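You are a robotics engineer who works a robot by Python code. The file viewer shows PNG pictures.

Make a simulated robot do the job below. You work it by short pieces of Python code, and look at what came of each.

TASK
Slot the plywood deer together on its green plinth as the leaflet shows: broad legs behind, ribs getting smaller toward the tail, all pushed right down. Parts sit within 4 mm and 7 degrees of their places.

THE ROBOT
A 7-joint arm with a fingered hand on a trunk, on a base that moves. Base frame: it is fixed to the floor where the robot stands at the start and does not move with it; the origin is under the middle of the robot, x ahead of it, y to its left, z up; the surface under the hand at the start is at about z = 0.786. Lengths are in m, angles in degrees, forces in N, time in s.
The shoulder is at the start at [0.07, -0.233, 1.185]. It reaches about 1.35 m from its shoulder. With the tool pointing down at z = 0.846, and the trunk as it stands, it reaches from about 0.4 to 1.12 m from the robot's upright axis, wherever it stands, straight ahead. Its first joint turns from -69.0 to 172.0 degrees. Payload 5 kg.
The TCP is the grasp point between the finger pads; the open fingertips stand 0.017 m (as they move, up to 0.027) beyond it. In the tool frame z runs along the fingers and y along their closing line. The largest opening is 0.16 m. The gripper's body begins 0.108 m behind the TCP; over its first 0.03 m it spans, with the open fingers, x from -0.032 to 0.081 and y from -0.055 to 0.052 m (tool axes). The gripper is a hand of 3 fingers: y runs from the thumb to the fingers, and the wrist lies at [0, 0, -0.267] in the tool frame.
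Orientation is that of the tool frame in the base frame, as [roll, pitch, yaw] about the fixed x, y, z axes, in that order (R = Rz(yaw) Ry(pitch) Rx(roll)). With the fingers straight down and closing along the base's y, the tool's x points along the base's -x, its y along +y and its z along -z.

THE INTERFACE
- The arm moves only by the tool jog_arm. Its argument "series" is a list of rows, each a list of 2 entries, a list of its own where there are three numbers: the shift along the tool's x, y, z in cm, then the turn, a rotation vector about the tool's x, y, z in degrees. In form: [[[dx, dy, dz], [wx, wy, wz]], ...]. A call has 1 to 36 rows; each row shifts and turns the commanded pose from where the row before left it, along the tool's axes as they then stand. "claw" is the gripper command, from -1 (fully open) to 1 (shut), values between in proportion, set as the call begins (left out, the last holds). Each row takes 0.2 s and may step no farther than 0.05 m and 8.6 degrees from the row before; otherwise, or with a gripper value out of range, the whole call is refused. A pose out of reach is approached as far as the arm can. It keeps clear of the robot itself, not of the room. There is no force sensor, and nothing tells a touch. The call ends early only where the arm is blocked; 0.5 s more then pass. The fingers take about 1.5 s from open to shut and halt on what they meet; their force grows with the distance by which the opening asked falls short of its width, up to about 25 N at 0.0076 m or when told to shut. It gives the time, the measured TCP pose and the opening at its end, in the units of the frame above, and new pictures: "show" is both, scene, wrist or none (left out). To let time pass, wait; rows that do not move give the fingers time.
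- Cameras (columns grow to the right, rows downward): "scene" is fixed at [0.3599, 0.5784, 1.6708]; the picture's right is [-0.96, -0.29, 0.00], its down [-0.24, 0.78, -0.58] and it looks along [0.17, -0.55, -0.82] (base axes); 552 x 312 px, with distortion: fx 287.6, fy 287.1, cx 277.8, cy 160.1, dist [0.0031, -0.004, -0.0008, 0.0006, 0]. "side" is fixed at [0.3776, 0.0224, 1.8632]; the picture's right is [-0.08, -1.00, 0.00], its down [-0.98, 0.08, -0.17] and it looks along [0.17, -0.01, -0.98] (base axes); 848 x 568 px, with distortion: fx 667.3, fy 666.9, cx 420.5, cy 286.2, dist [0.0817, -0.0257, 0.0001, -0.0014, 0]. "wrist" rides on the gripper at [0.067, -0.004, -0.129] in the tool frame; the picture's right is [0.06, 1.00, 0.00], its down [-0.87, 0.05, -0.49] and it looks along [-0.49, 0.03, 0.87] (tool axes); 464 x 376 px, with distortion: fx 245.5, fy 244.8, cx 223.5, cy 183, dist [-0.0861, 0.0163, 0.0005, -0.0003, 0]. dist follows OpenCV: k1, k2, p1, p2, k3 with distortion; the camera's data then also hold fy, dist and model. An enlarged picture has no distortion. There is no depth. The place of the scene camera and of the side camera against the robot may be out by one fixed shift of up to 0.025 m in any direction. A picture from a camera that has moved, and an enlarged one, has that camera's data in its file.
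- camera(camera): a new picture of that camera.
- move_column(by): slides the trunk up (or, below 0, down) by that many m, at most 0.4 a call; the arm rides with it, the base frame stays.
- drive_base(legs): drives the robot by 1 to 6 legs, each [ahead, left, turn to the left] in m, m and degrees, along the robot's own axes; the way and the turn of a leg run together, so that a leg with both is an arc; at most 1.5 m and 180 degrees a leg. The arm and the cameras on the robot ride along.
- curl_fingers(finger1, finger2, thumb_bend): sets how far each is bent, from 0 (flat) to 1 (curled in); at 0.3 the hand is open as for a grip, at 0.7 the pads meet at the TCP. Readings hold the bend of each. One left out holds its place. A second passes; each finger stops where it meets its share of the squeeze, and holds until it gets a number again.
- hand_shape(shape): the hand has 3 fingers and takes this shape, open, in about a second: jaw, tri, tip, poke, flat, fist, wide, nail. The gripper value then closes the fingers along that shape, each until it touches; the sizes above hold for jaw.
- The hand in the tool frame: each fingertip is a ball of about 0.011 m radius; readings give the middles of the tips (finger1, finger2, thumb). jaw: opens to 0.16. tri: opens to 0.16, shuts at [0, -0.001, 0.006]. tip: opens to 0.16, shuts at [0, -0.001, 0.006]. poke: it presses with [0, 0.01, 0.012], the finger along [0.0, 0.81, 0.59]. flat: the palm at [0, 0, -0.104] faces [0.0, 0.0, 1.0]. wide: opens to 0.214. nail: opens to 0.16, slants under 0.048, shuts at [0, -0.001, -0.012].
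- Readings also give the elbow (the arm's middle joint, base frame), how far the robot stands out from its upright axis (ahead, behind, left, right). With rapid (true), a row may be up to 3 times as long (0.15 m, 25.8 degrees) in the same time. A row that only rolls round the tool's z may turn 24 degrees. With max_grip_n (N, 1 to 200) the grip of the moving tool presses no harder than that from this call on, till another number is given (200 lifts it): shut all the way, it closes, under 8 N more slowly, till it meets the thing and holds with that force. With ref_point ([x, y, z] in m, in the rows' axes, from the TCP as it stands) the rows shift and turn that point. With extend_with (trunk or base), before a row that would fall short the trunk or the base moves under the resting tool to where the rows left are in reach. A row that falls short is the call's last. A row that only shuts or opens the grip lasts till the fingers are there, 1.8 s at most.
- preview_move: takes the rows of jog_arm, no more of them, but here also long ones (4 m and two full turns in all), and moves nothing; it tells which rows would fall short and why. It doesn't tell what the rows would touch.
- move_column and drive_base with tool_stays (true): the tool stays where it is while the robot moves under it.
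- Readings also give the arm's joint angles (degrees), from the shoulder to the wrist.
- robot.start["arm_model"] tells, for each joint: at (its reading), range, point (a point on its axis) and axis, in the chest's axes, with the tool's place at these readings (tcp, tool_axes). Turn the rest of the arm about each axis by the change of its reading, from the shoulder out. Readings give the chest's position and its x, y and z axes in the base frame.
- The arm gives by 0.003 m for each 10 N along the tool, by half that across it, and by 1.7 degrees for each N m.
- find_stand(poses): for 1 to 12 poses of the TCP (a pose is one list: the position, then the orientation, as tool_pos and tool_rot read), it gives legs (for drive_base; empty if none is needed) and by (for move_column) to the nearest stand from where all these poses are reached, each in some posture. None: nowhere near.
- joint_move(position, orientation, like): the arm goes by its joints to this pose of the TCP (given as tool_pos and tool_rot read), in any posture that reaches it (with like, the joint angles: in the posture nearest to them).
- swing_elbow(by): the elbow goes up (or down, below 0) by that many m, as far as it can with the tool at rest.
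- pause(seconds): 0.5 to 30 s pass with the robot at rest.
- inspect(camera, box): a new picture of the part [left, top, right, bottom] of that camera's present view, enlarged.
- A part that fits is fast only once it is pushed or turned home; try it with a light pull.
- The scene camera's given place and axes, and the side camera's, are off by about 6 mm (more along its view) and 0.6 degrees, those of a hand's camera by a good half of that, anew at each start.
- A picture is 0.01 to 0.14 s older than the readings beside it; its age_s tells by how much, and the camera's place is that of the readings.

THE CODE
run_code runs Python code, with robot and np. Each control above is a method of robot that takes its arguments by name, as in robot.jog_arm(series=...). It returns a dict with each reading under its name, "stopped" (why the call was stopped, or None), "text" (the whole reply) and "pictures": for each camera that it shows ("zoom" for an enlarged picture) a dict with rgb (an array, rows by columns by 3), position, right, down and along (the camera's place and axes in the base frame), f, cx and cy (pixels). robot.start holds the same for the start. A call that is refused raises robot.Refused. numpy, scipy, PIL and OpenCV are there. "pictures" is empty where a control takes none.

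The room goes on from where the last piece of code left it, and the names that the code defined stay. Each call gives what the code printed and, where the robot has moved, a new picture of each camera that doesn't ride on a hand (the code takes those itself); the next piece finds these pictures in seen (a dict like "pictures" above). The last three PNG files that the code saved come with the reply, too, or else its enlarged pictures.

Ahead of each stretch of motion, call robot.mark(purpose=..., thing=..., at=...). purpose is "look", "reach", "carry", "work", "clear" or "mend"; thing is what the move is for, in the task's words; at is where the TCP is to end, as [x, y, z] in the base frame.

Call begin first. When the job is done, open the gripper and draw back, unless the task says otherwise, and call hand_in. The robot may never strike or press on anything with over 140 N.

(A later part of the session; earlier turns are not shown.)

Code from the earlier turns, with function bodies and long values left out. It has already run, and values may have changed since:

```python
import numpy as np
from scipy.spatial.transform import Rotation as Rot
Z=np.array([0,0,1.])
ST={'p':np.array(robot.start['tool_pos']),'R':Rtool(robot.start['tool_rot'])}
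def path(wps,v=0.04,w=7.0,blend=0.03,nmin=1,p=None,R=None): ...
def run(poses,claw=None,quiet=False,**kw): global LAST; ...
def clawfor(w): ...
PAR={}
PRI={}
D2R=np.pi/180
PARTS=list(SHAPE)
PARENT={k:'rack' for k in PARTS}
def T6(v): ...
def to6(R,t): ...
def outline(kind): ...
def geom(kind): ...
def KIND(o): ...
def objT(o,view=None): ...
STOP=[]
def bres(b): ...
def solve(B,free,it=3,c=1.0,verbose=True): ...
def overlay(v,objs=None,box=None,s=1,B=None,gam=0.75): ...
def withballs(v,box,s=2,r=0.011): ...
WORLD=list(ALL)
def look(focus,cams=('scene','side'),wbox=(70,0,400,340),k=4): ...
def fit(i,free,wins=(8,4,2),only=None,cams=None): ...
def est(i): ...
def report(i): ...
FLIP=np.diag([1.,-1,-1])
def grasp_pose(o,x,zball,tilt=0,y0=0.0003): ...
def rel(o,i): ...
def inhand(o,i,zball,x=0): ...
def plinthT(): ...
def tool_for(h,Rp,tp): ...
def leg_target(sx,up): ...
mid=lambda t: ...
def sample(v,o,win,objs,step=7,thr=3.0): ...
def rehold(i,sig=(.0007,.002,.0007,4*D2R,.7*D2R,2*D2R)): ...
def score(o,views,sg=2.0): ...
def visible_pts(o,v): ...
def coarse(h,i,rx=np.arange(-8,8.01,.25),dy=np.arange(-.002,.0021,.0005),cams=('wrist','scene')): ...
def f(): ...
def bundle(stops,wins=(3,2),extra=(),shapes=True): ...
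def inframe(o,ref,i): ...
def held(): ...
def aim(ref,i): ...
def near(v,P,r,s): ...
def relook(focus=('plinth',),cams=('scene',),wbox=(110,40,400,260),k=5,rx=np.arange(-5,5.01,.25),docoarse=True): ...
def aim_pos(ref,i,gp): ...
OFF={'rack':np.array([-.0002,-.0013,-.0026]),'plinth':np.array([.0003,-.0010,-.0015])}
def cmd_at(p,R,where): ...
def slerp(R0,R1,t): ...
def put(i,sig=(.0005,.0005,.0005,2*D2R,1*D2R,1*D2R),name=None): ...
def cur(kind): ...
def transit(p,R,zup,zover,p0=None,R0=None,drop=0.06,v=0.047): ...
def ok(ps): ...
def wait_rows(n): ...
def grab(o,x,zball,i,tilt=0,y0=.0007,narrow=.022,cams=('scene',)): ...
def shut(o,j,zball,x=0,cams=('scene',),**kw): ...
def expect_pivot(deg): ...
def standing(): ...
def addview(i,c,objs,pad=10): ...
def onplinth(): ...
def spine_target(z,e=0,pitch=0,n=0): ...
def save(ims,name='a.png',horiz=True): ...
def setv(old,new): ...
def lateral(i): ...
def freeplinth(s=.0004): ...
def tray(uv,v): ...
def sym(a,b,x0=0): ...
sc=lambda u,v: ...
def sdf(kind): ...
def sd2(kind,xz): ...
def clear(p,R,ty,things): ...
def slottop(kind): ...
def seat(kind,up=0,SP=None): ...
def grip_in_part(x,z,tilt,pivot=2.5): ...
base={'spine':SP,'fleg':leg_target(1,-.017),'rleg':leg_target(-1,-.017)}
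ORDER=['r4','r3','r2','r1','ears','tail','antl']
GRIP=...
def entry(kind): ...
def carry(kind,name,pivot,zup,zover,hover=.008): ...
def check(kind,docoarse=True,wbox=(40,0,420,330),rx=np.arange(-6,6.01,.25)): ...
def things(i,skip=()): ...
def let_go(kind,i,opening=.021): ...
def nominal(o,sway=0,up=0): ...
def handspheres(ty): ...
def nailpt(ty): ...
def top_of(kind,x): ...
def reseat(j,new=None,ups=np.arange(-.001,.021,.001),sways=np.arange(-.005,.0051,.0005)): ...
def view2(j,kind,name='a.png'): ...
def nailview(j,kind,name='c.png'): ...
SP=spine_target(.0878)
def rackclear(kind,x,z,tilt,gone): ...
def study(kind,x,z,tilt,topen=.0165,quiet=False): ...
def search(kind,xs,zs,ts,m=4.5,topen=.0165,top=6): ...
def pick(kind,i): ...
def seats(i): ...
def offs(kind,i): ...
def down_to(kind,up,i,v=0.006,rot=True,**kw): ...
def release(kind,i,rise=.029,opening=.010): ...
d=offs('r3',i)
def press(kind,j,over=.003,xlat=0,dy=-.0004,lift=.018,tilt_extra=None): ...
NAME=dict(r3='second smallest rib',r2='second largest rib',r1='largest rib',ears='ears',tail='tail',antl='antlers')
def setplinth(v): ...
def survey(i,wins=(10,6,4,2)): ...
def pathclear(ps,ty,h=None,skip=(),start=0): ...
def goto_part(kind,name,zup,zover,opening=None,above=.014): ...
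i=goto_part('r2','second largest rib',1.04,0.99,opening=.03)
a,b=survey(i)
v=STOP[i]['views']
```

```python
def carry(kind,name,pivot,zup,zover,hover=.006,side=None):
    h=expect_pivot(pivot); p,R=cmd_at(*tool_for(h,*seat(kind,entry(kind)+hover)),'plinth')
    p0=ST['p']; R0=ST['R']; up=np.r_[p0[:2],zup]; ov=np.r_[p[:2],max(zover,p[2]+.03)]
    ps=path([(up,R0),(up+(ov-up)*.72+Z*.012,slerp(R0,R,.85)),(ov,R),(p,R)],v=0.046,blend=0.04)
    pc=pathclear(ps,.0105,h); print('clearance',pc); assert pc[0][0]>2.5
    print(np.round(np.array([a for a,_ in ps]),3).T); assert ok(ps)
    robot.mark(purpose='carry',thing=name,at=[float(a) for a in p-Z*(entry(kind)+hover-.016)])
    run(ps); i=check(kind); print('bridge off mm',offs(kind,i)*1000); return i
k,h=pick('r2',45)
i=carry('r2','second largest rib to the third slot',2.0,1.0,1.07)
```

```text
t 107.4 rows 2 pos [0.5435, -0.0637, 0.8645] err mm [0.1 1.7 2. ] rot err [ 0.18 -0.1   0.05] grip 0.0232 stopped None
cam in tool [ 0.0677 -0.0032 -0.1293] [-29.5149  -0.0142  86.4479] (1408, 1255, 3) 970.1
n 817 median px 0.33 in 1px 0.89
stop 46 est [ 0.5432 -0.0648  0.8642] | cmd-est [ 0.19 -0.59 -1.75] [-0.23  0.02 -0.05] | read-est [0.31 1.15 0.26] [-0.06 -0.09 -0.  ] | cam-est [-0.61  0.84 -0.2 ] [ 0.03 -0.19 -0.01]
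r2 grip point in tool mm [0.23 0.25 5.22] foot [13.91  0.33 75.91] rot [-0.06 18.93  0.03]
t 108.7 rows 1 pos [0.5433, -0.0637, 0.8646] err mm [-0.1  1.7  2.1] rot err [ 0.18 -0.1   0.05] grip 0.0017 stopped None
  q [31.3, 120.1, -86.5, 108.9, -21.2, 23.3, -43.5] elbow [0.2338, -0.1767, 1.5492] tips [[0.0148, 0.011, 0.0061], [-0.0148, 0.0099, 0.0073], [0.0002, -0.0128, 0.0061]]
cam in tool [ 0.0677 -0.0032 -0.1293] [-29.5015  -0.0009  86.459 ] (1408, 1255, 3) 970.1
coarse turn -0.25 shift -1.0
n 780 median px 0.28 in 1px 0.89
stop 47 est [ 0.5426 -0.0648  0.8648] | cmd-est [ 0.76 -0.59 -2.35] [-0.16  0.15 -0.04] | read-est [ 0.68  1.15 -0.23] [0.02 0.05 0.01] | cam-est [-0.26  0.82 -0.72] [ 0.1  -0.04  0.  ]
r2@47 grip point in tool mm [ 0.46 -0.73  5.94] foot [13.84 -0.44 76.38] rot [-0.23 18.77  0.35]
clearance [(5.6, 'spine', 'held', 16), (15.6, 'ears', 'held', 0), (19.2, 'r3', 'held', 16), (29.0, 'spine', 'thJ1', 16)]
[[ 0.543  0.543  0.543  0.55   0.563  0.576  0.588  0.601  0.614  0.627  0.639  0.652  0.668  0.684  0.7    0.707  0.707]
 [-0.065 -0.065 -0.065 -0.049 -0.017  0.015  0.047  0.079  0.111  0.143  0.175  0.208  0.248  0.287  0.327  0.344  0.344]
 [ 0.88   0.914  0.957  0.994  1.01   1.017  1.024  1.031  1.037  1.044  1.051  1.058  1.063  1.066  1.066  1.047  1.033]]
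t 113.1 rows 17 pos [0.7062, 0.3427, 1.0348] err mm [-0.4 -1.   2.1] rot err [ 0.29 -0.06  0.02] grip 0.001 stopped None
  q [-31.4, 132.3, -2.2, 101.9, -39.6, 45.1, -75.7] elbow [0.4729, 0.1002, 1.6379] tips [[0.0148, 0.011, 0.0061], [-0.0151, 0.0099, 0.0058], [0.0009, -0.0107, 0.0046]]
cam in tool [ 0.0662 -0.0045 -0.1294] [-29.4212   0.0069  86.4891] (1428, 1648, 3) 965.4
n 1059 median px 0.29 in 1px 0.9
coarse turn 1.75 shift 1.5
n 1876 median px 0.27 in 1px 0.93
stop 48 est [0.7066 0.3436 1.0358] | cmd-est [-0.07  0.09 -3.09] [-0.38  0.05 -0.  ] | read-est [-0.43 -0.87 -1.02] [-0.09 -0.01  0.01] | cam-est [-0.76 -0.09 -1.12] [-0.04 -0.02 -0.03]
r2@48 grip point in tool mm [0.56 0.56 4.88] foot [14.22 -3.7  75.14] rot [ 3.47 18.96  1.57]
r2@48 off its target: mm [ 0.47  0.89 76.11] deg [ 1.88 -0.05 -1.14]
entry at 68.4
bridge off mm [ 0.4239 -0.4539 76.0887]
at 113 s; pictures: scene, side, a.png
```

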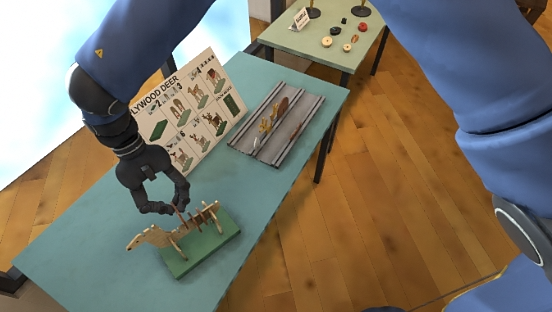

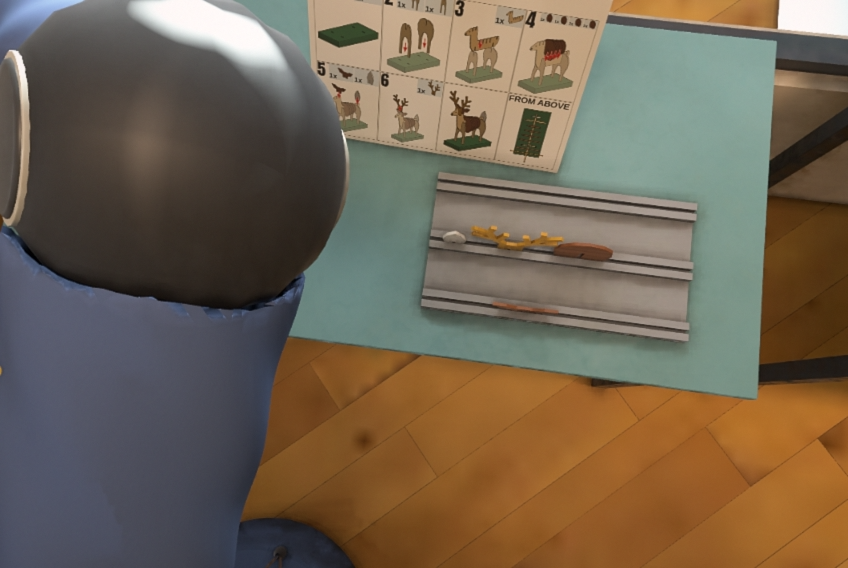

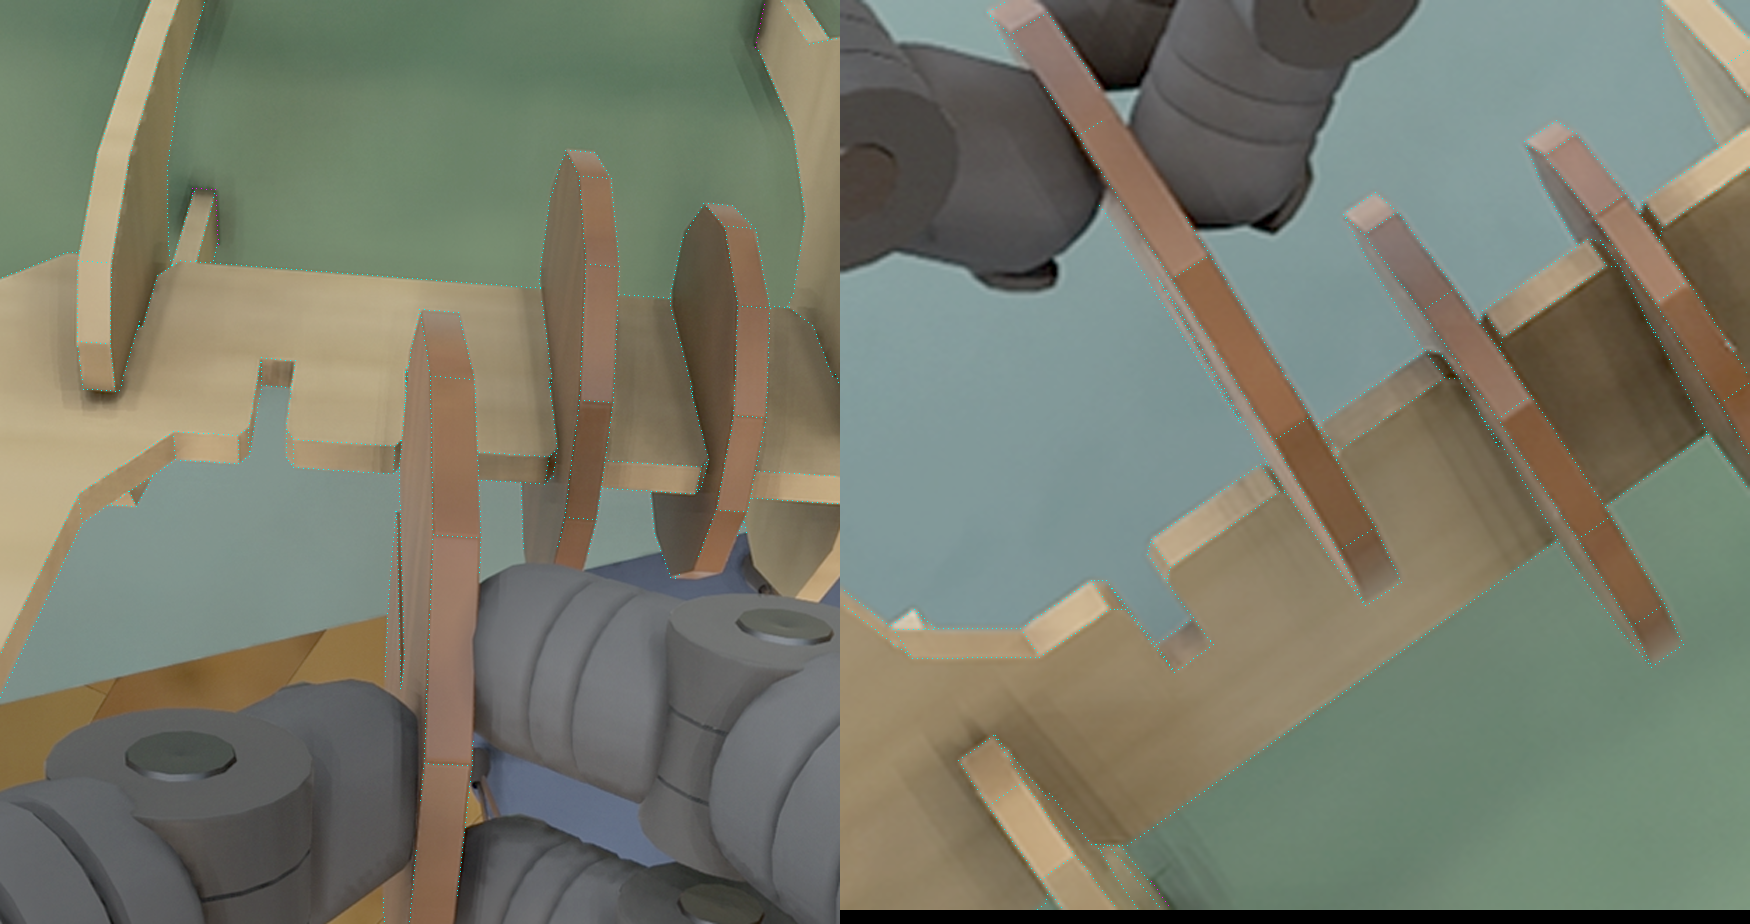

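```python
i=down_to('r2',.0265,48,v=.011)
```

```text
t 115.6 rows 8 pos [0.7065, 0.345, 0.9866] err mm [-0.6 -0.4  3.5] rot err [-0.   -0.32 -0.05] grip 0.0009 stopped None
  q [-37.8, 133.0, -0.5, 100.5, -37.9, 43.3, -75.9] elbow [0.4966, 0.1216, 1.6139] tips [[0.0148, 0.011, 0.0061], [-0.0151, 0.0099, 0.0058], [0.0009, -0.0107, 0.0046]]
cam in tool [ 0.068  -0.0045 -0.1296] [-29.607    0.0723  86.2864] (1428, 1648, 3) 965.4
n 782 median px 0.4 in 1px 0.81
coarse turn 0.0 shift 0.0
n 1554 median px 0.38 in 1px 0.88
stop 49 est [0.7072 0.3454 0.9863] | cmd-est [-0.01 -0.03 -3.17] [-0.03  0.35 -0.12] | read-est [-0.65 -0.39  0.3 ] [-0.04  0.03 -0.17] | cam-est [ 0.08 -0.72  0.15] [ 0.11  0.18 -0.  ]
r2@49 grip point in tool mm [0.62 0.51 4.75] foot [14.1  -3.75 75.04] rot [ 3.46 18.81  1.67]
r2@49 off its target: mm [ 0.39 -0.07 26.63] deg [-0.15 -0.29  0.02]
entry at 68.4
bridge off mm [ 0.1791  0.0379 26.6273]
[(3.4, 'spine', 'thJ2'), (10.4, 'r3', 'f1nail'), (31.4, 'r4', 'f1nail')]
at 116 s; pictures: scene, side, a.png
```

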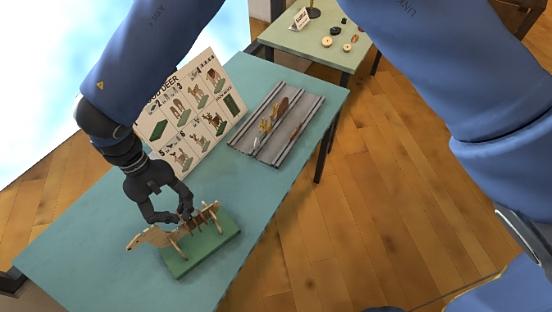

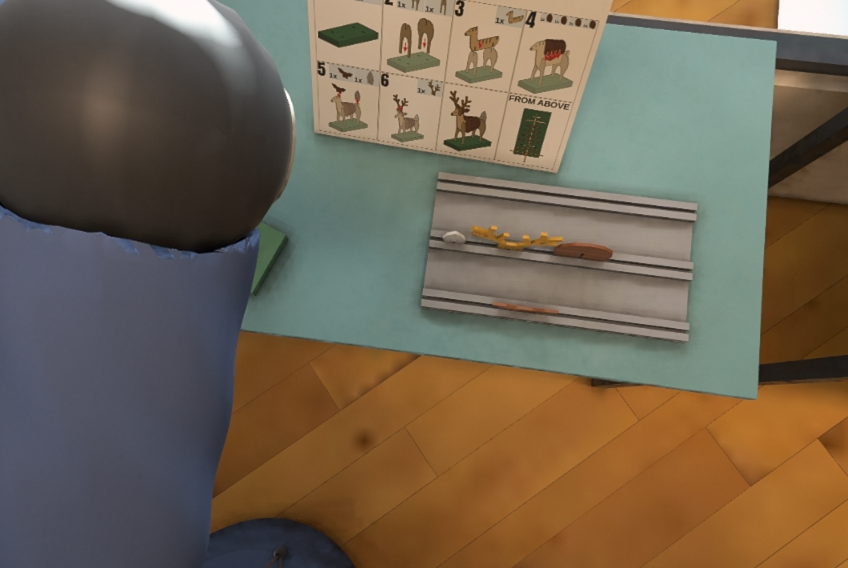

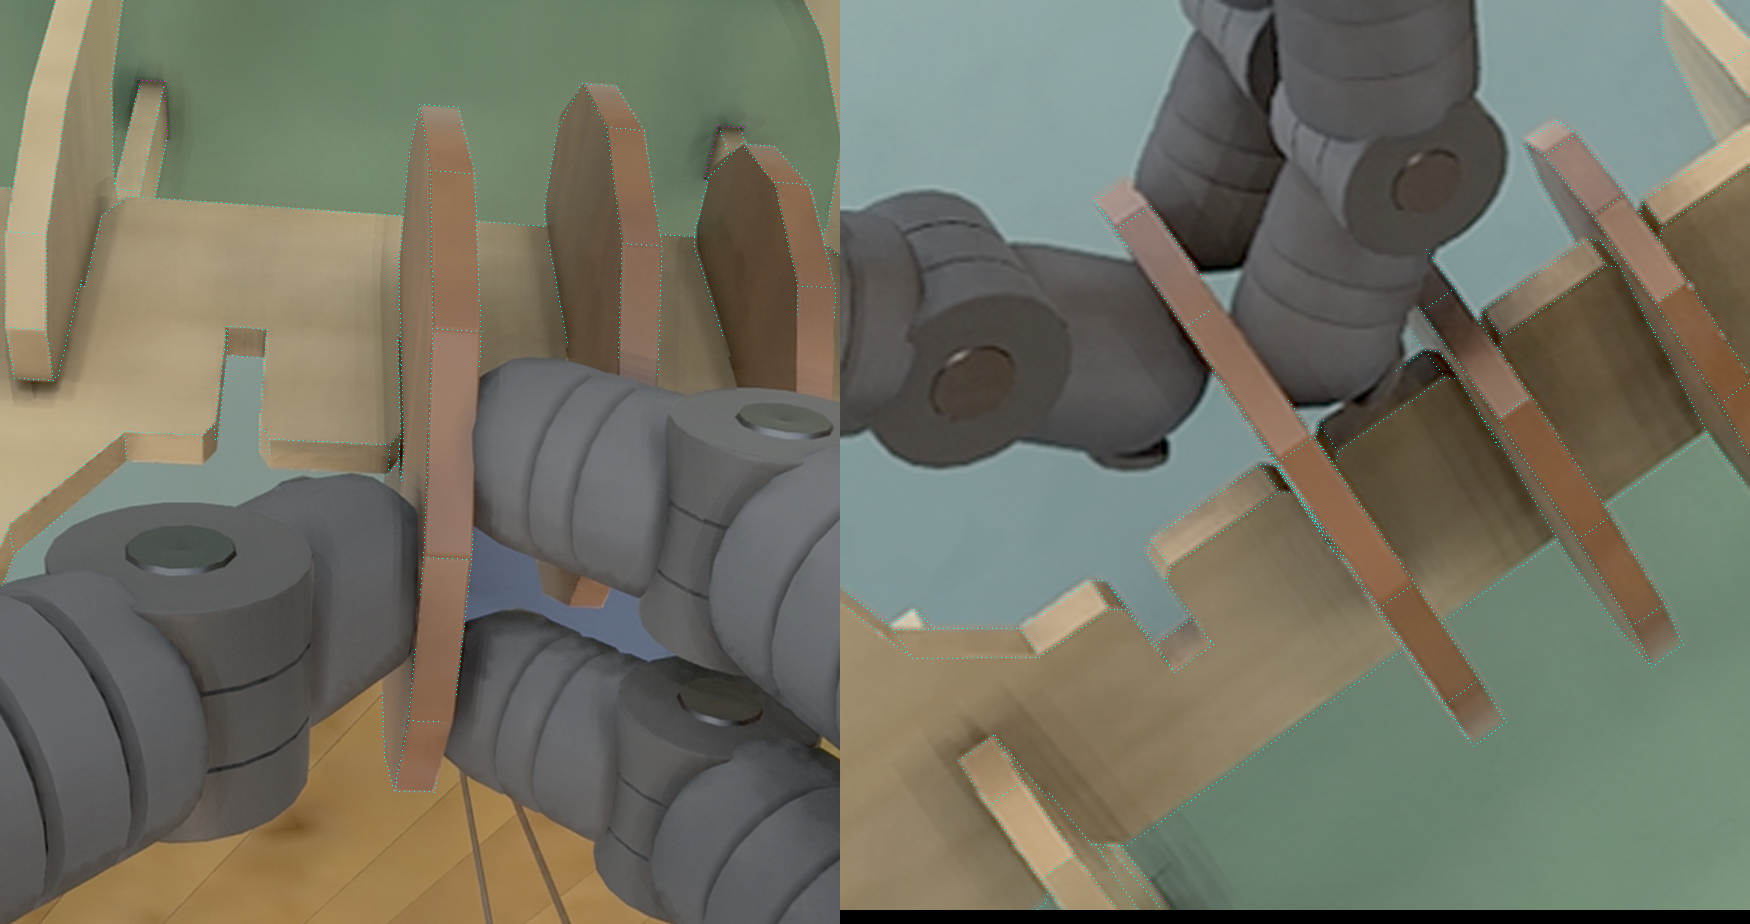

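```python
Re,te=est(49); th=things(49)
now=offs('r2',49)[2]
for up in (.0225,.021,.020,.019,.018,.017):
    d=Z*(up-now)
    print(up, 'shut',clear(te+d,Re,.0105,th)[:3]); print('     open',clear(te+d,Re,.016,th)[:3])
```

```text
0.0225 shut [(3.3, 'spine', 'thJ2'), (7.2, 'r3', 'f1nail'), (29.2, 'r4', 'f1L0')]
     open [(3.6, 'spine', 'thJ2'), (4.2, 'r3', 'f1nail'), (24.8, 'r4', 'f1nail')]
0.021 shut [(3.4, 'spine', 'thJ2'), (6.1, 'r3', 'f1nail'), (28.2, 'r4', 'f1L0')]
     open [(3.1, 'r3', 'f1nail'), (3.6, 'spine', 'thJ2'), (24.1, 'r4', 'f1nail')]
0.02 shut [(3.4, 'spine', 'thJ2'), (5.4, 'r3', 'f1nail'), (27.5, 'r4', 'f1L0')]
     open [(2.3, 'r3', 'f1nail'), (3.6, 'spine', 'thJ2'), (23.7, 'r4', 'f1nail')]
0.019 shut [(3.4, 'spine', 'thJ2'), (4.7, 'r3', 'f1nail'), (26.8, 'r4', 'f1L0')]
     open [(1.7, 'r3', 'f1nail'), (3.6, 'spine', 'thJ2'), (23.4, 'r4', 'f1nail')]
0.018 shut [(3.4, 'spine', 'thJ2'), (4.1, 'r3', 'f1nail'), (26.1, 'r4', 'f1L0')]
     open [(1.3, 'r3', 'f1nail'), (3.6, 'spine', 'thJ2'), (23.0, 'r4', 'f1nail')]
0.017 shut [(3.4, 'spine', 'thJ2'), (3.7, 'r3', 'f1nail'), (25.5, 'r4', 'f1L0')]
     open [(1.0, 'r3', 'f1nail'), (3.6, 'spine', 'thJ2'), (22.7, 'r4', 'f1nail')]
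at 116 s; pictures: none, as the robot has not moved
```

```python
i=down_to('r2',.019,49,v=.007,rot=False)
```

```text
t 116.4 rows 2 pos [0.7051, 0.3456, 0.9779] err mm [-1.9  0.2  2.4] rot err [-0.11 -0.14  0.12] grip 0.0011 stopped None
  q [-38.5, 132.8, -0.3, 100.4, -37.5, 42.8, -75.8] elbow [0.5046, 0.1252, 1.6111] tips [[0.0148, 0.011, 0.0061], [-0.0151, 0.0099, 0.0058], [0.0009, -0.0107, 0.0046]]
cam in tool [ 0.0681 -0.0042 -0.1292] [-29.4754  -0.1846  86.3535] (1428, 1648, 3) 965.4
n 729 median px 0.34 in 1px 0.79
coarse turn 0.0 shift 0.0
n 1494 median px 0.35 in 1px 0.87
stop 50 est [0.7067 0.3458 0.9784] | cmd-est [ 0.3  -0.38 -2.89] [ 0.03  0.26 -0.09] | read-est [-1.56 -0.2  -0.48] [-0.08  0.12  0.03] | cam-est [-0.58 -0.33 -1.28] [0.2  0.05 0.05]
r2@50 grip point in tool mm [0.58 0.53 4.82] foot [14.28 -3.73 75.07] rot [ 3.47 18.99  1.64]
r2@50 off its target: mm [-0.13 -0.12 18.64] deg [-0.24 -0.43  0.01]
entry at 68.4
bridge off mm [-0.4407  0.0527 18.6346]
[(2.8, 'spine', 'thJ2'), (4.5, 'r3', 'f1nail'), (26.5, 'r4', 'f1L0')]
at 116 s; pictures: scene, side, a.png
```

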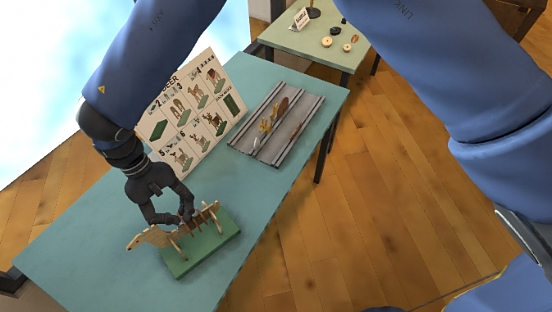

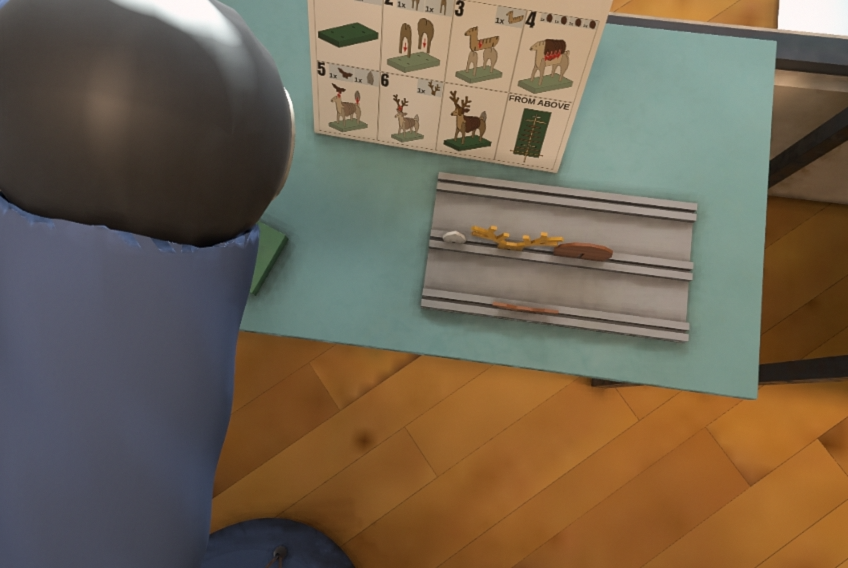

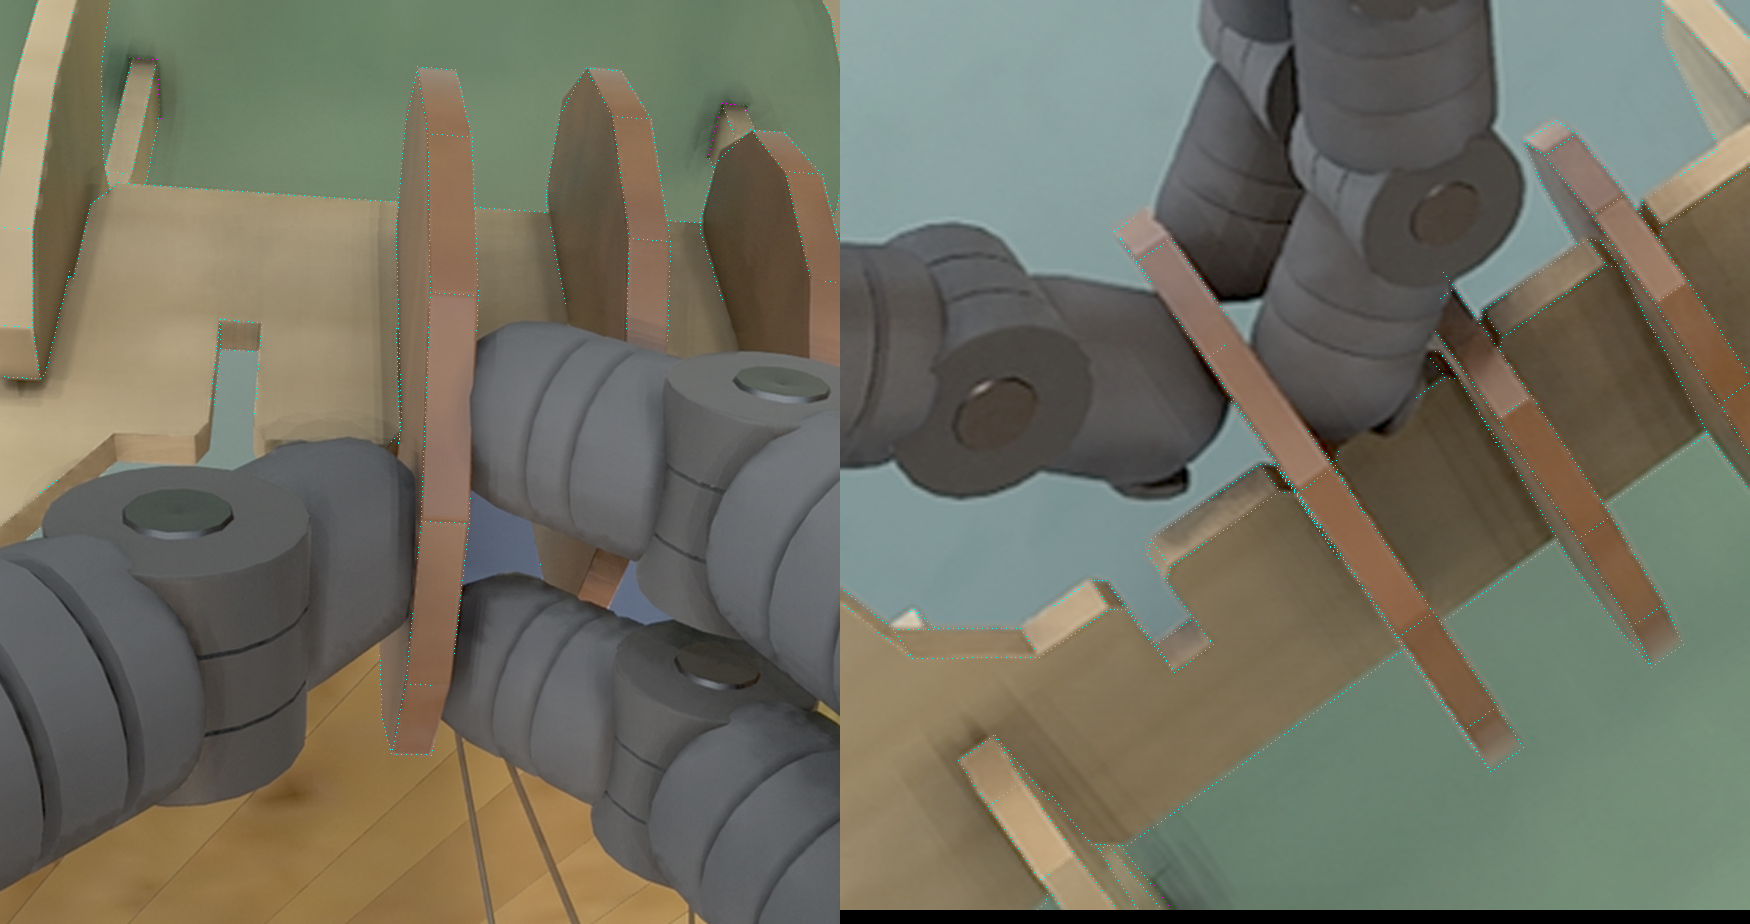

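```python
Re,te=est(i); th=things(i)
for r in (0,.004,.008,.012,.016,.02): print(r,clear(te+Z*r,Re,.016,th)[:2])
assert min(clear(te+Z*r,Re,.016,th)[0][0] for r in (0,.004,.008,.012))>1
robot.mark(purpose='clear',thing='second largest rib',at=[float(a) for a in ST['p']+Z*.012])
j=release('r2',i,rise=.012)
```

```text
0 [(1.5, 'r3', 'f1nail'), (3.1, 'spine', 'thJ2')]
0.004 [(3.1, 'spine', 'thJ2'), (4.3, 'r3', 'f1nail')]
0.008 [(3.1, 'spine', 'thJ2'), (7.3, 'r3', 'f1nail')]
0.012 [(3.2, 'spine', 'thJ2'), (10.3, 'r3', 'f1nail')]
0.016 [(5.1, 'spine', 'thJ2'), (13.6, 'r3', 'f1nail')]
0.02 [(8.2, 'spine', 'thJ2'), (17.2, 'r3', 'f1nail')]
t 118.1 rows 3 pos [0.7072, 0.3464, 0.991] err mm [0.2 1.  3.5] rot err [ 0.05 -0.24  0.15] grip 0.0115 stopped None
  q [-37.3, 133.1, -0.6, 100.6, -38.0, 43.6, -75.8] elbow [0.4954, 0.1211, 1.6188] tips [[0.0147, 0.0162, 0.0062], [-0.0147, 0.0152, 0.0066], [0.0002, -0.0175, 0.0037]]
cam in tool [ 0.0667 -0.0045 -0.1301] [-29.3871  -0.0549  86.4513] (1428, 1648, 3) 965.4
sway mm -0.0
n 810 median px 0.43 in 1px 0.77
n 1400 median px 0.26 in 1px 0.9
height mm 1.0 [1964, 2044, 2067, 1979, 1864, 1764, 1674, 1600, 1547, 1501, 1465, 1430, 1393, 1353, 1323, 1303, 1285, 1272, 1260, 1259, 1246, 1240]
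n 1588 median px 0.27 in 1px 0.91
stop 51 est [0.707  0.3462 0.9917] | cmd-est [-0.05 -0.79 -4.22] [ 0.09  0.56 -0.07] | read-est [ 0.19  0.19 -0.72] [0.14 0.32 0.08] | cam-est [ 0.48  0.65 -0.42] [0.24 0.24 0.06]
   fleg@p11 [ 61.86  -0.24 -17.39] [  0.    -0.02 -89.99]
   rleg@p19 [-62.39  -0.61 -17.44] [ -0.05  -0.21 -89.97]
   r2@p50 [11.75 -0.52 77.26] [ -0.12  -0.42 -90.08]
   r3@p42 [-12.31  -0.05  82.34] [  0.05   0.03 -90.1 ]
   r4@p33 [-36.22   0.08  87.8 ] [  0.02   0.39 -90.  ]
   spine@p26 [-0.36 -0.28 87.56] [   0.05   -0.18 -180.  ]
r2@p50 off its target: mm [0.23 0.14 0.84] deg [ 0.06 -0.37 -0.08]
at 118 s; pictures: scene, side, b.png
```

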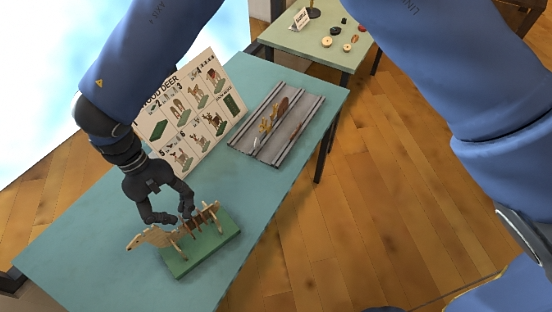

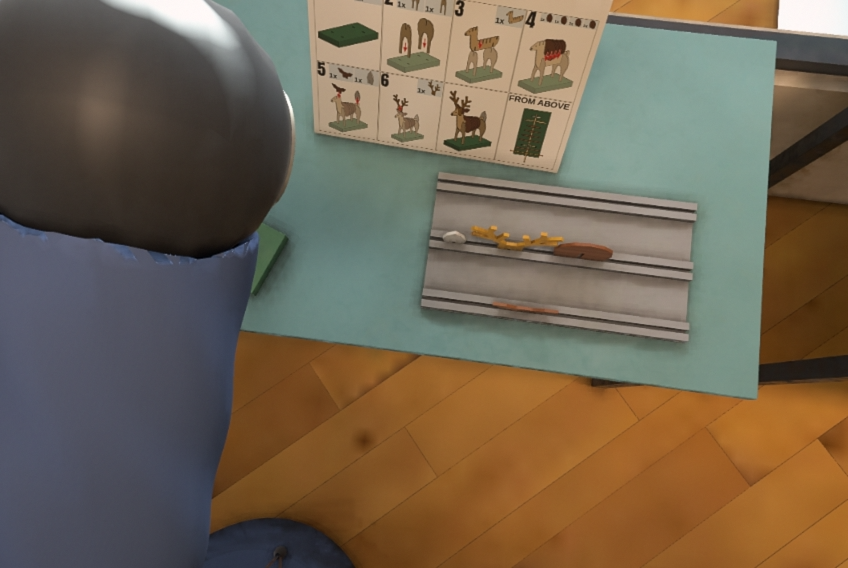

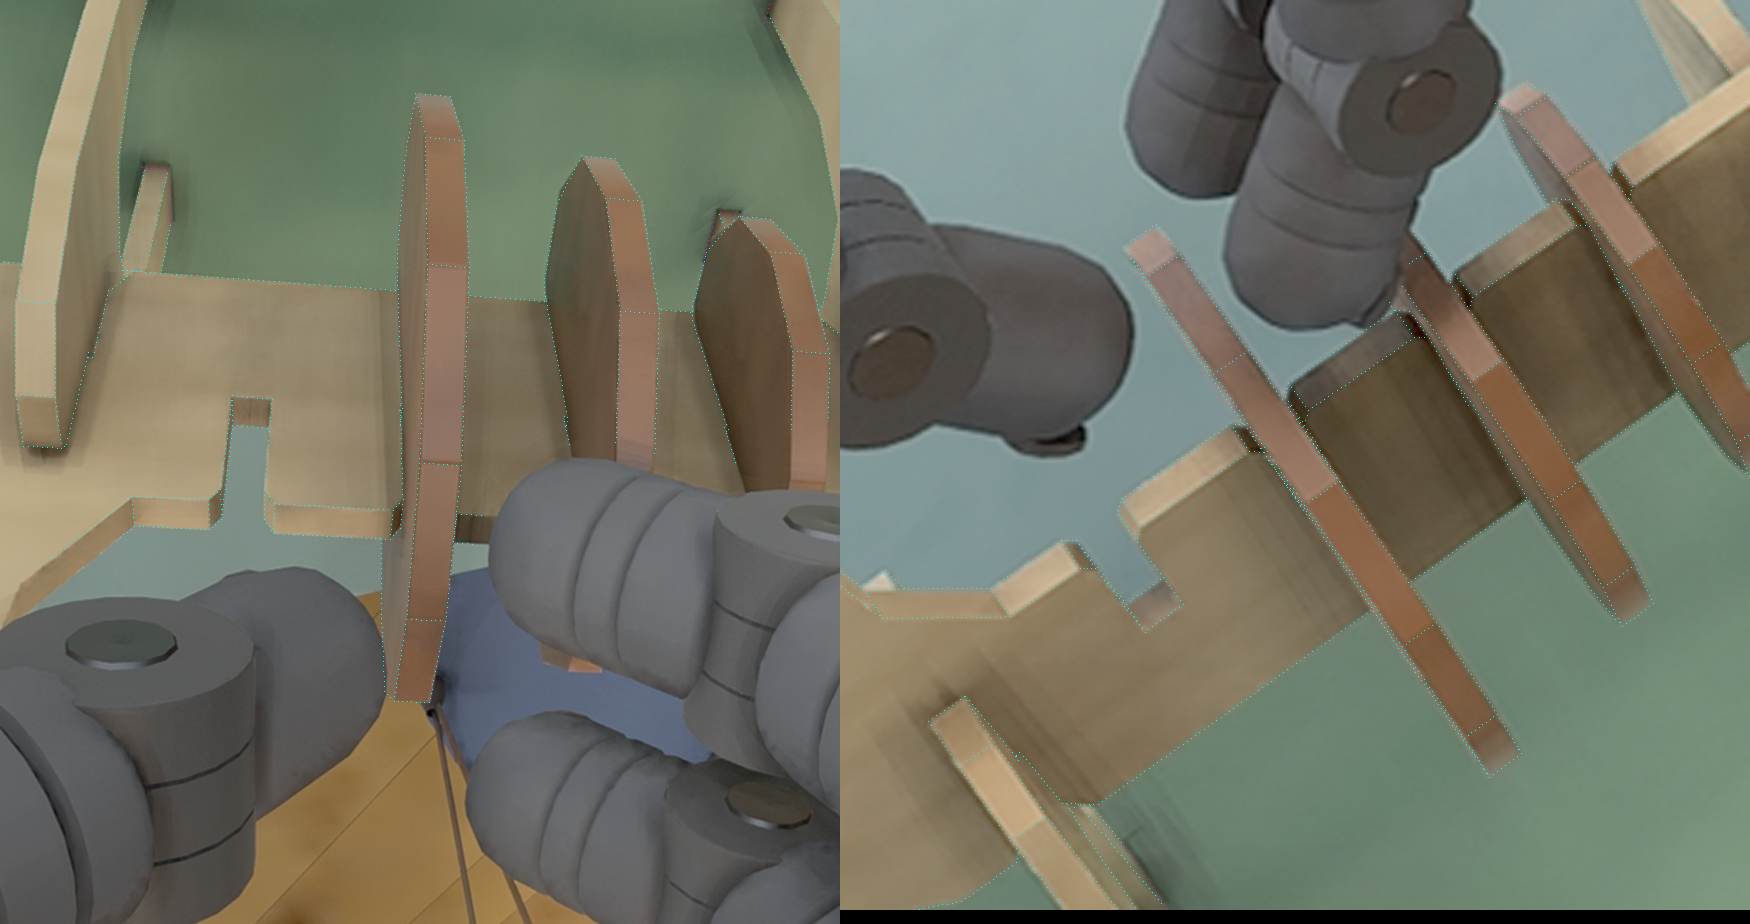

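```python
def press_plan(kind,j,xlat,dy=-.0004):
    Re,te=est(j); ty=-STOP[j]['tips'][2][1]; Rs,ts=seat(kind); th=things(j)
    nail=te+Re@nailpt(ty); tgt=ts+Rs@np.array([xlat,-dy,0]); d=(tgt-nail)*[1,1,0]
    for dz in np.arange(.03,-.04,-.0002):
        c=clear(te+d+Z*dz,Re,ty,th)
        if c[0][0]<=0: break
    print('xlat',xlat,'shift',(d*1000).round(1),'touch at',round(dz*1000,1),c[:4])
for xl in (-.004,0,.004,.008): press_plan('r2',j,xl)
```

```text
xlat -0.004 shift [-17.2 -14.5  -0. ] touch at -3.6 [(-0.1, 'r2', 'thnail'), (10.3, 'spine', 'thJ2'), (11.4, 'r3', 'f1nail'), (12.4, 'r4', 'f1nail')]
xlat 0 shift [-13.8 -16.6  -0. ] touch at -4.6 [(-0.1, 'r2', 'thnail'), (10.5, 'spine', 'thJ2'), (11.6, 'r3', 'f1nail'), (12.6, 'r4', 'f1nail')]
xlat 0.004 shift [-10.5 -18.8  -0. ] touch at -5.4 [(0.0, 'r2', 'thnail'), (11.9, 'r3', 'f1nail'), (11.9, 'spine', 'thJ2'), (13.0, 'r4', 'f1nail')]
xlat 0.008 shift [ -7.1 -20.9  -0. ] touch at -6.4 [(0.0, 'r2', 'thnail'), (12.1, 'r3', 'f1nail'), (13.4, 'r4', 'f1nail'), (14.1, 'spine', 'thJ2')]
at 118 s; pictures: none, as the robot has not moved
```

```python
k=press('r2',j,xlat=0)
```

```text
shift [-13.8393 -16.613   -0.    ] touch at -4.6 [(-0.1, 'r2', 'thnail'), (10.5, 'spine', 'thJ2'), (11.6, 'r3', 'f1nail')]
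t 120.2 rows 8 pos [0.6919, 0.3298, 1.0014] err mm [-1.2  1.   3.5] rot err [ 0.05 -0.24  0.15] grip 0.0115 stopped None
  q [-34.0, 132.4, -3.1, 102.8, -38.8, 43.1, -76.7] elbow [0.4817, 0.108, 1.6234] tips [[0.0147, 0.0162, 0.0062], [-0.0147, 0.0152, 0.0066], [-0.0002, -0.0168, 0.0047]]
cam in tool [ 0.0676 -0.0042 -0.1292] [-29.3691  -0.0269  86.4176] (1428, 1648, 3) 965.4
sway mm -0.0
n 933 median px 0.43 in 1px 0.8
n 1521 median px 0.27 in 1px 0.9
height mm 0.5 [1684, 1713, 1743, 1755, 1734, 1703, 1681, 1650, 1624, 1601, 1585, 1566, 1546, 1527, 1506]
n 1685 median px 0.24 in 1px 0.92
stop 52 est [0.6924 0.329  1.0014] | cmd-est [ 0.67 -0.2  -3.48] [ 0.03  0.55 -0.08] | read-est [-0.55  0.79  0.02] [0.08 0.32 0.08] | cam-est [ 0.02  0.55 -0.8 ] [0.15 0.23 0.1 ]
   fleg@p11 [ 61.9   -0.45 -17.38] [  0.01  -0.13 -90.01]
   rleg@p19 [-62.31  -0.37 -17.39] [ -0.05  -0.12 -89.93]
   r2@p50 [11.85 -0.13 77.11] [ -0.05  -0.06 -90.13]
   r3@p42 [-12.14   0.27  82.62] [  0.12   0.35 -90.15]
   r4@p33 [-36.09   0.31  87.61] [  0.05   0.22 -90.07]
   spine@p26 [-0.24 -0.09 87.61] [   0.05   -0.14 -180.03]
r2@p50 off its target: mm [0.02 0.11 0.64] deg [ 0.09 -0.01 -0.1 ]
at 120 s; pictures: scene, side, a.png
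```

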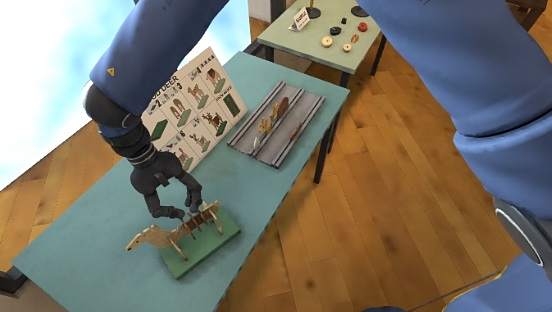

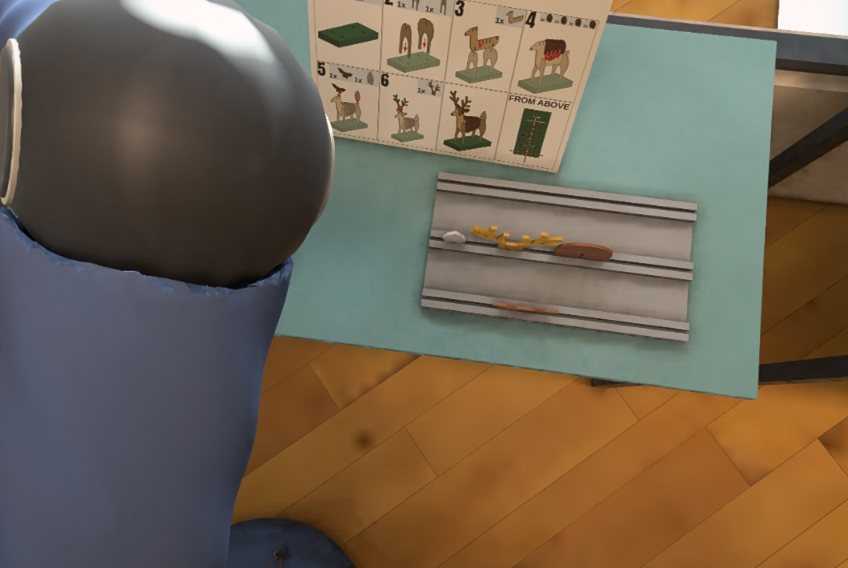

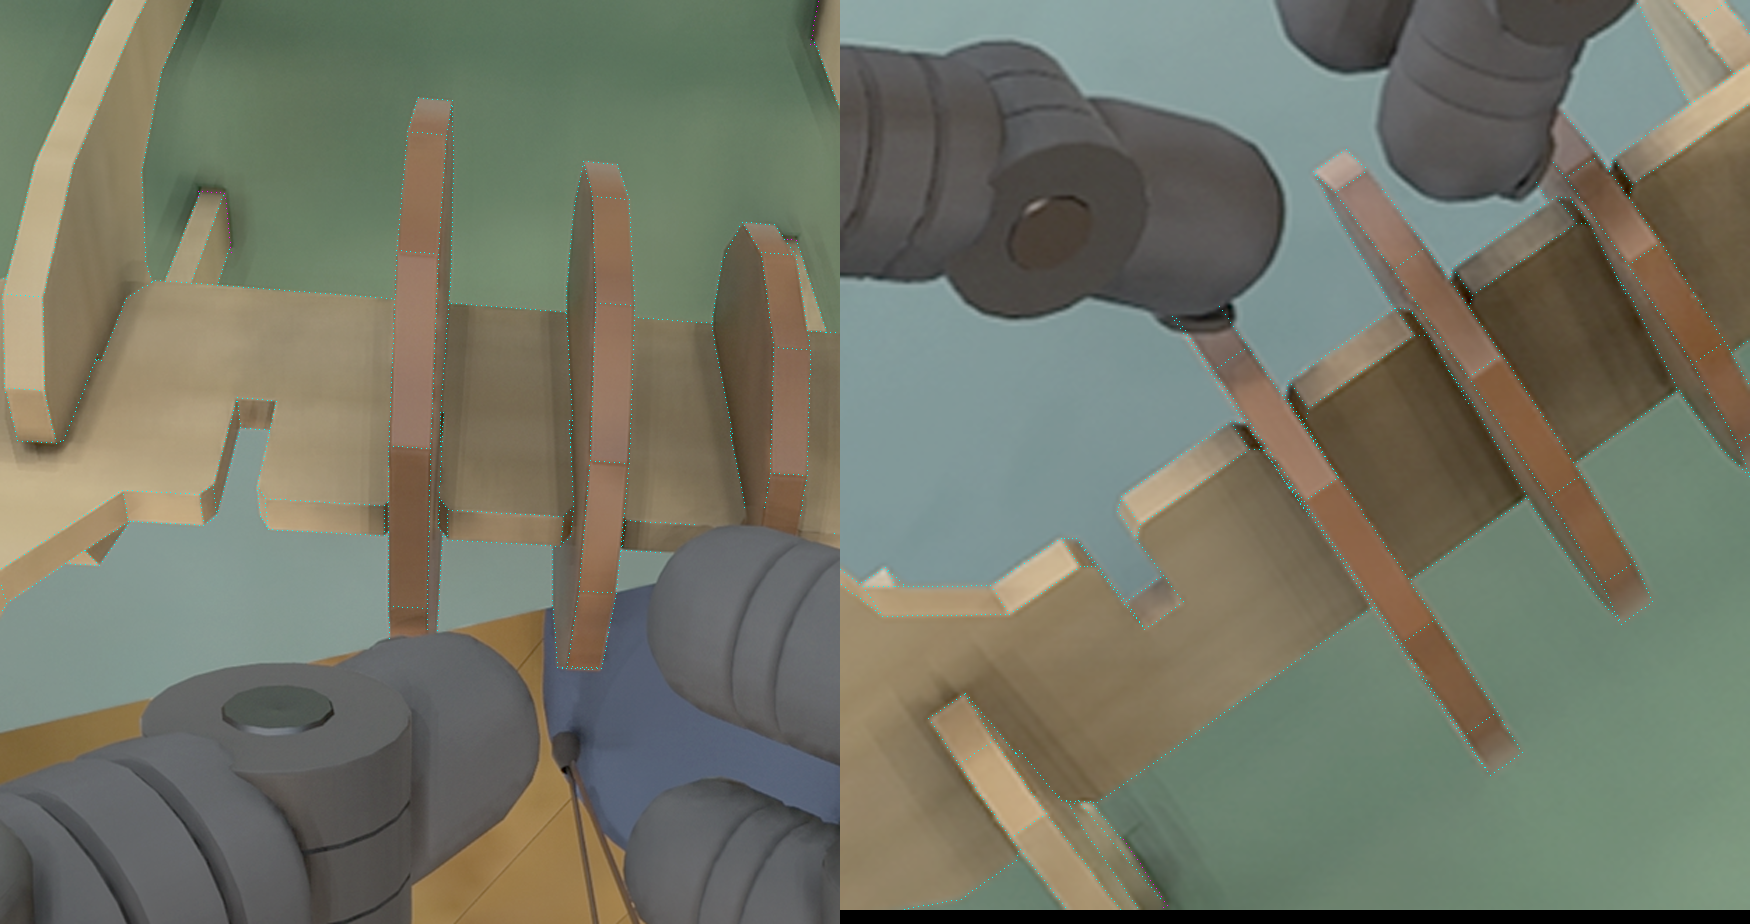

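```python
def prof(kind,x,z,tilt,ups,pivot=2.5,yaw=0,topen=.0165):
    th=dict(base); th.update({k:seat(k,0,SP) for k in ORDER[:ORDER.index(kind)]})
    Rt=FLIP@Rot.from_euler('y',tilt,degrees=True).as_matrix()@Rot.from_euler('z',-yaw,degrees=True).as_matrix()@Rot.from_euler('x',-pivot,degrees=True).as_matrix(); tg=np.array([x,0,z])-Rt@np.array([0,.0003,.005])
    tips=np.array([(.015,0,.006),(-.015,0,.006),(0,0,.0038)])@Rt.T+tg; print(kind,x,z,tilt,'pivot',pivot,'inside',(-sd2(kind,tips[:,[0,2]])*1000).round(1))
    for up in ups:
        Rp,tp=seat(kind,up,SP); print('  ',up,clear(tp+Rp@tg,Rp@Rt,.0105,th)[:2],'| open',clear(tp+Rp@tg,Rp@Rt,topen,th)[:2])
prof('r2',.010,.071,-19,(.0266,.0186),3.4,1.6)
prof('r2',.010,.071,-19,(.0266,.0186),2.5,0)
prof('r1',.014,.0815,-23,(.075,.06,.045,.035,.027,.022,.019,.017),3.4,1.6)
prof('r1',.014,.0815,-23,(.075,.06,.045,.035,.027,.022,.019,.017),2.0,0)
print(study('r1',.014,.0815,-23))
search('r1',np.arange(12,24,1.5),np.arange(72,86,1.5),(-23,-26,-29,-32),m=4.5,top=14)
```

```text
r2 0.01 0.071 -19 pivot 3.4 inside [5.5 6.3 7.7]
   0.0266 [(4.1, 'spine', 'thJ2'), (10.4, 'r3', 'f1nail')] | open [(4.2, 'spine', 'thJ2'), (7.1, 'r3', 'f1nail')]
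   0.0186 [(3.9, 'spine', 'thJ2'), (4.4, 'r3', 'f1nail')] | open [(1.0, 'r3', 'f1nail'), (4.2, 'spine', 'thJ2')]
r2 0.01 0.071 -19 pivot 2.5 inside [5.5 6.3 7.7]
   0.0266 [(5.9, 'spine', 'thJ2'), (10.2, 'r3', 'f1nail')] | open [(6.1, 'spine', 'thJ2'), (6.8, 'r3', 'f1nail')]
   0.0186 [(4.2, 'r3', 'f1nail'), (5.7, 'spine', 'thJ2')] | open [(0.8, 'r3', 'f1nail'), (6.1, 'spine', 'thJ2')]
r1 0.014 0.0815 -23 pivot 3.4 inside [5.5 6.6 6.9]
   0.075 [(13.7, 'spine', 'thnail'), (38.7, 'fleg', 'thL0')] | open [(8.1, 'spine', 'thnail'), (38.5, 'fleg', 'thL0')]
   0.06 [(6.8, 'spine', 'thJ1'), (38.7, 'fleg', 'thL0')] | open [(4.6, 'spine', 'thnail'), (38.2, 'r2', 'f1nail')]
   0.045 [(3.4, 'spine', 'thJ1'), (25.6, 'r2', 'f1nail')] | open [(2.9, 'spine', 'thJ1'), (24.0, 'r2', 'f1nail')]
   0.035 [(2.7, 'spine', 'thJ1'), (17.5, 'r2', 'f1nail')] | open [(2.8, 'spine', 'thnail'), (15.0, 'r2', 'f1nail')]
   0.027 [(2.7, 'spine', 'thJ1'), (11.6, 'r2', 'f1nail')] | open [(2.4, 'spine', 'thnail'), (8.3, 'r2', 'f1nail')]
   0.022 [(2.7, 'spine', 'thJ1'), (8.0, 'r2', 'f1nail')] | open [(2.2, 'spine', 'thnail'), (4.9, 'r2', 'f1nail')]
   0.019 [(2.7, 'spine', 'thJ1'), (5.7, 'r2', 'f1nail')] | open [(2.1, 'spine', 'thnail'), (2.5, 'r2', 'f1nail')]
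   0.017 [(2.7, 'spine', 'thJ1'), (4.3, 'r2', 'f1nail')] | open [(0.9, 'r2', 'f1nail'), (2.0, 'spine', 'thnail')]
r1 0.014 0.0815 -23 pivot 2.0 inside [5.5 6.6 6.9]
   0.075 [(13.7, 'spine', 'thnail'), (38.8, 'fleg', 'thL0')] | open [(8.2, 'spine', 'thnail'), (38.6, 'fleg', 'thL0')]
   0.06 [(7.5, 'spine', 'thJ1'), (38.8, 'fleg', 'thL0')] | open [(5.0, 'spine', 'thnail'), (37.9, 'r2', 'f1nail')]
   0.045 [(4.3, 'spine', 'thJ1'), (25.3, 'r2', 'f1nail')] | open [(3.9, 'spine', 'thnail'), (23.6, 'r2', 'f1nail')]
   0.035 [(3.7, 'spine', 'thJ1'), (17.3, 'r2', 'f1nail')] | open [(3.3, 'spine', 'thnail'), (14.6, 'r2', 'f1nail')]
   0.027 [(3.7, 'spine', 'thJ1'), (11.3, 'r2', 'f1nail')] | open [(3.1, 'spine', 'thnail'), (7.9, 'r2', 'f1nail')]
   0.022 [(3.7, 'spine', 'thJ1'), (7.6, 'r2', 'f1nail')] | open [(2.9, 'spine', 'thnail'), (4.5, 'r2', 'f1nail')]
   0.019 [(3.7, 'spine', 'thJ1'), (5.3, 'r2', 'f1nail')] | open [(2.0, 'r2', 'f1nail'), (2.7, 'spine', 'thnail')]
   0.017 [(3.7, 'spine', 'thJ1'), (4.1, 'r2', 'f1nail')] | open [(0.7, 'r2', 'f1nail'), (2.6, 'spine', 'thnail')]
(np.float64(6.3), 'r1', [14.0, 81.5, -23.0], 'inside', [5.5, 6.6, 6.9], 'short', np.float64(18.0), (0.7, 'r2', 'f1nail'), 'rack', (35.0, 'antl', 'f2nail'))
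7.3 r1 [13.5, 82.5, -23.0] inside [5.1, 5.5, 6.0] short 17.0 (0.6, 'r2', 'f1nail') rack (34.7, 'antl', 'f2nail')
7.3 r1 [15.0, 82.5, -26.0] inside [4.8, 4.7, 5.7] short 17.0 (0.6, 'r2', 'f1nail') rack (36.1, 'antl', 'f2nail')
6.3 r1 [15.0, 81.0, -23.0] inside [5.1, 6.9, 7.1] short 18.0 (0.6, 'r2', 'f1nail') rack (35.9, 'antl', 'f2nail')
6.3 r1 [16.5, 79.5, -23.0] inside [5.0, 8.0, 8.2] short 18.0 (0.5, 'r2', 'f1nail') rack (37.3, 'antl', 'f2nail')
6.3 r1 [18.0, 78.0, -23.0] inside [5.0, 9.1, 9.0] short 18.0 (0.6, 'r2', 'f1nail') rack (38.7, 'antl', 'f2nail')
6.3 r1 [19.5, 76.5, -23.0] inside [4.8, 10.2, 9.0] short 18.0 (0.6, 'r2', 'f2nail') rack (40.1, 'antl', 'f2nail')
6.3 r1 [13.5, 82.5, -26.0] inside [5.9, 4.8, 6.0] short 18.0 (0.7, 'r2', 'f1nail') rack (34.6, 'antl', 'f2nail')
6.3 r1 [16.5, 81.0, -26.0] inside [4.7, 5.8, 6.8] short 18.0 (0.7, 'r2', 'f1nail') rack (37.3, 'antl', 'f2nail')
6.3 r1 [18.0, 79.5, -26.0] inside [4.7, 6.8, 7.9] short 18.0 (0.8, 'r2', 'f1nail') rack (38.6, 'antl', 'f2nail')
6.3 r1 [19.5, 78.0, -26.0] inside [4.6, 7.9, 7.9] short 18.0 (0.8, 'r2', 'f1nail') rack (39.9, 'antl', 'f2nail')
6.3 r1 [21.0, 76.5, -26.0] inside [4.5, 9.0, 7.8] short 18.0 (0.9, 'r2', 'f1nail') rack (41.3, 'antl', 'f2nail')
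6.3 r1 [21.0, 78.0, -32.0] inside [5.0, 6.0, 6.8] short 18.0 (0.6, 'r2', 'f1nail') rack (41.3, 'antl', 'f2nail')
6.3 r1 [22.5, 76.5, -32.0] inside [5.0, 7.1, 6.7] short 18.0 (0.7, 'r2', 'f1nail') rack (42.0, 'rail', '')
6.3 r1 [19.5, 79.5, -32.0] inside [5.1, 4.9, 6.8] short 18.0 (0.6, 'r2', 'f1nail') rack (40.0, 'antl', 'f2nail')
at 120 s; pictures: none, as the robot has not moved
```

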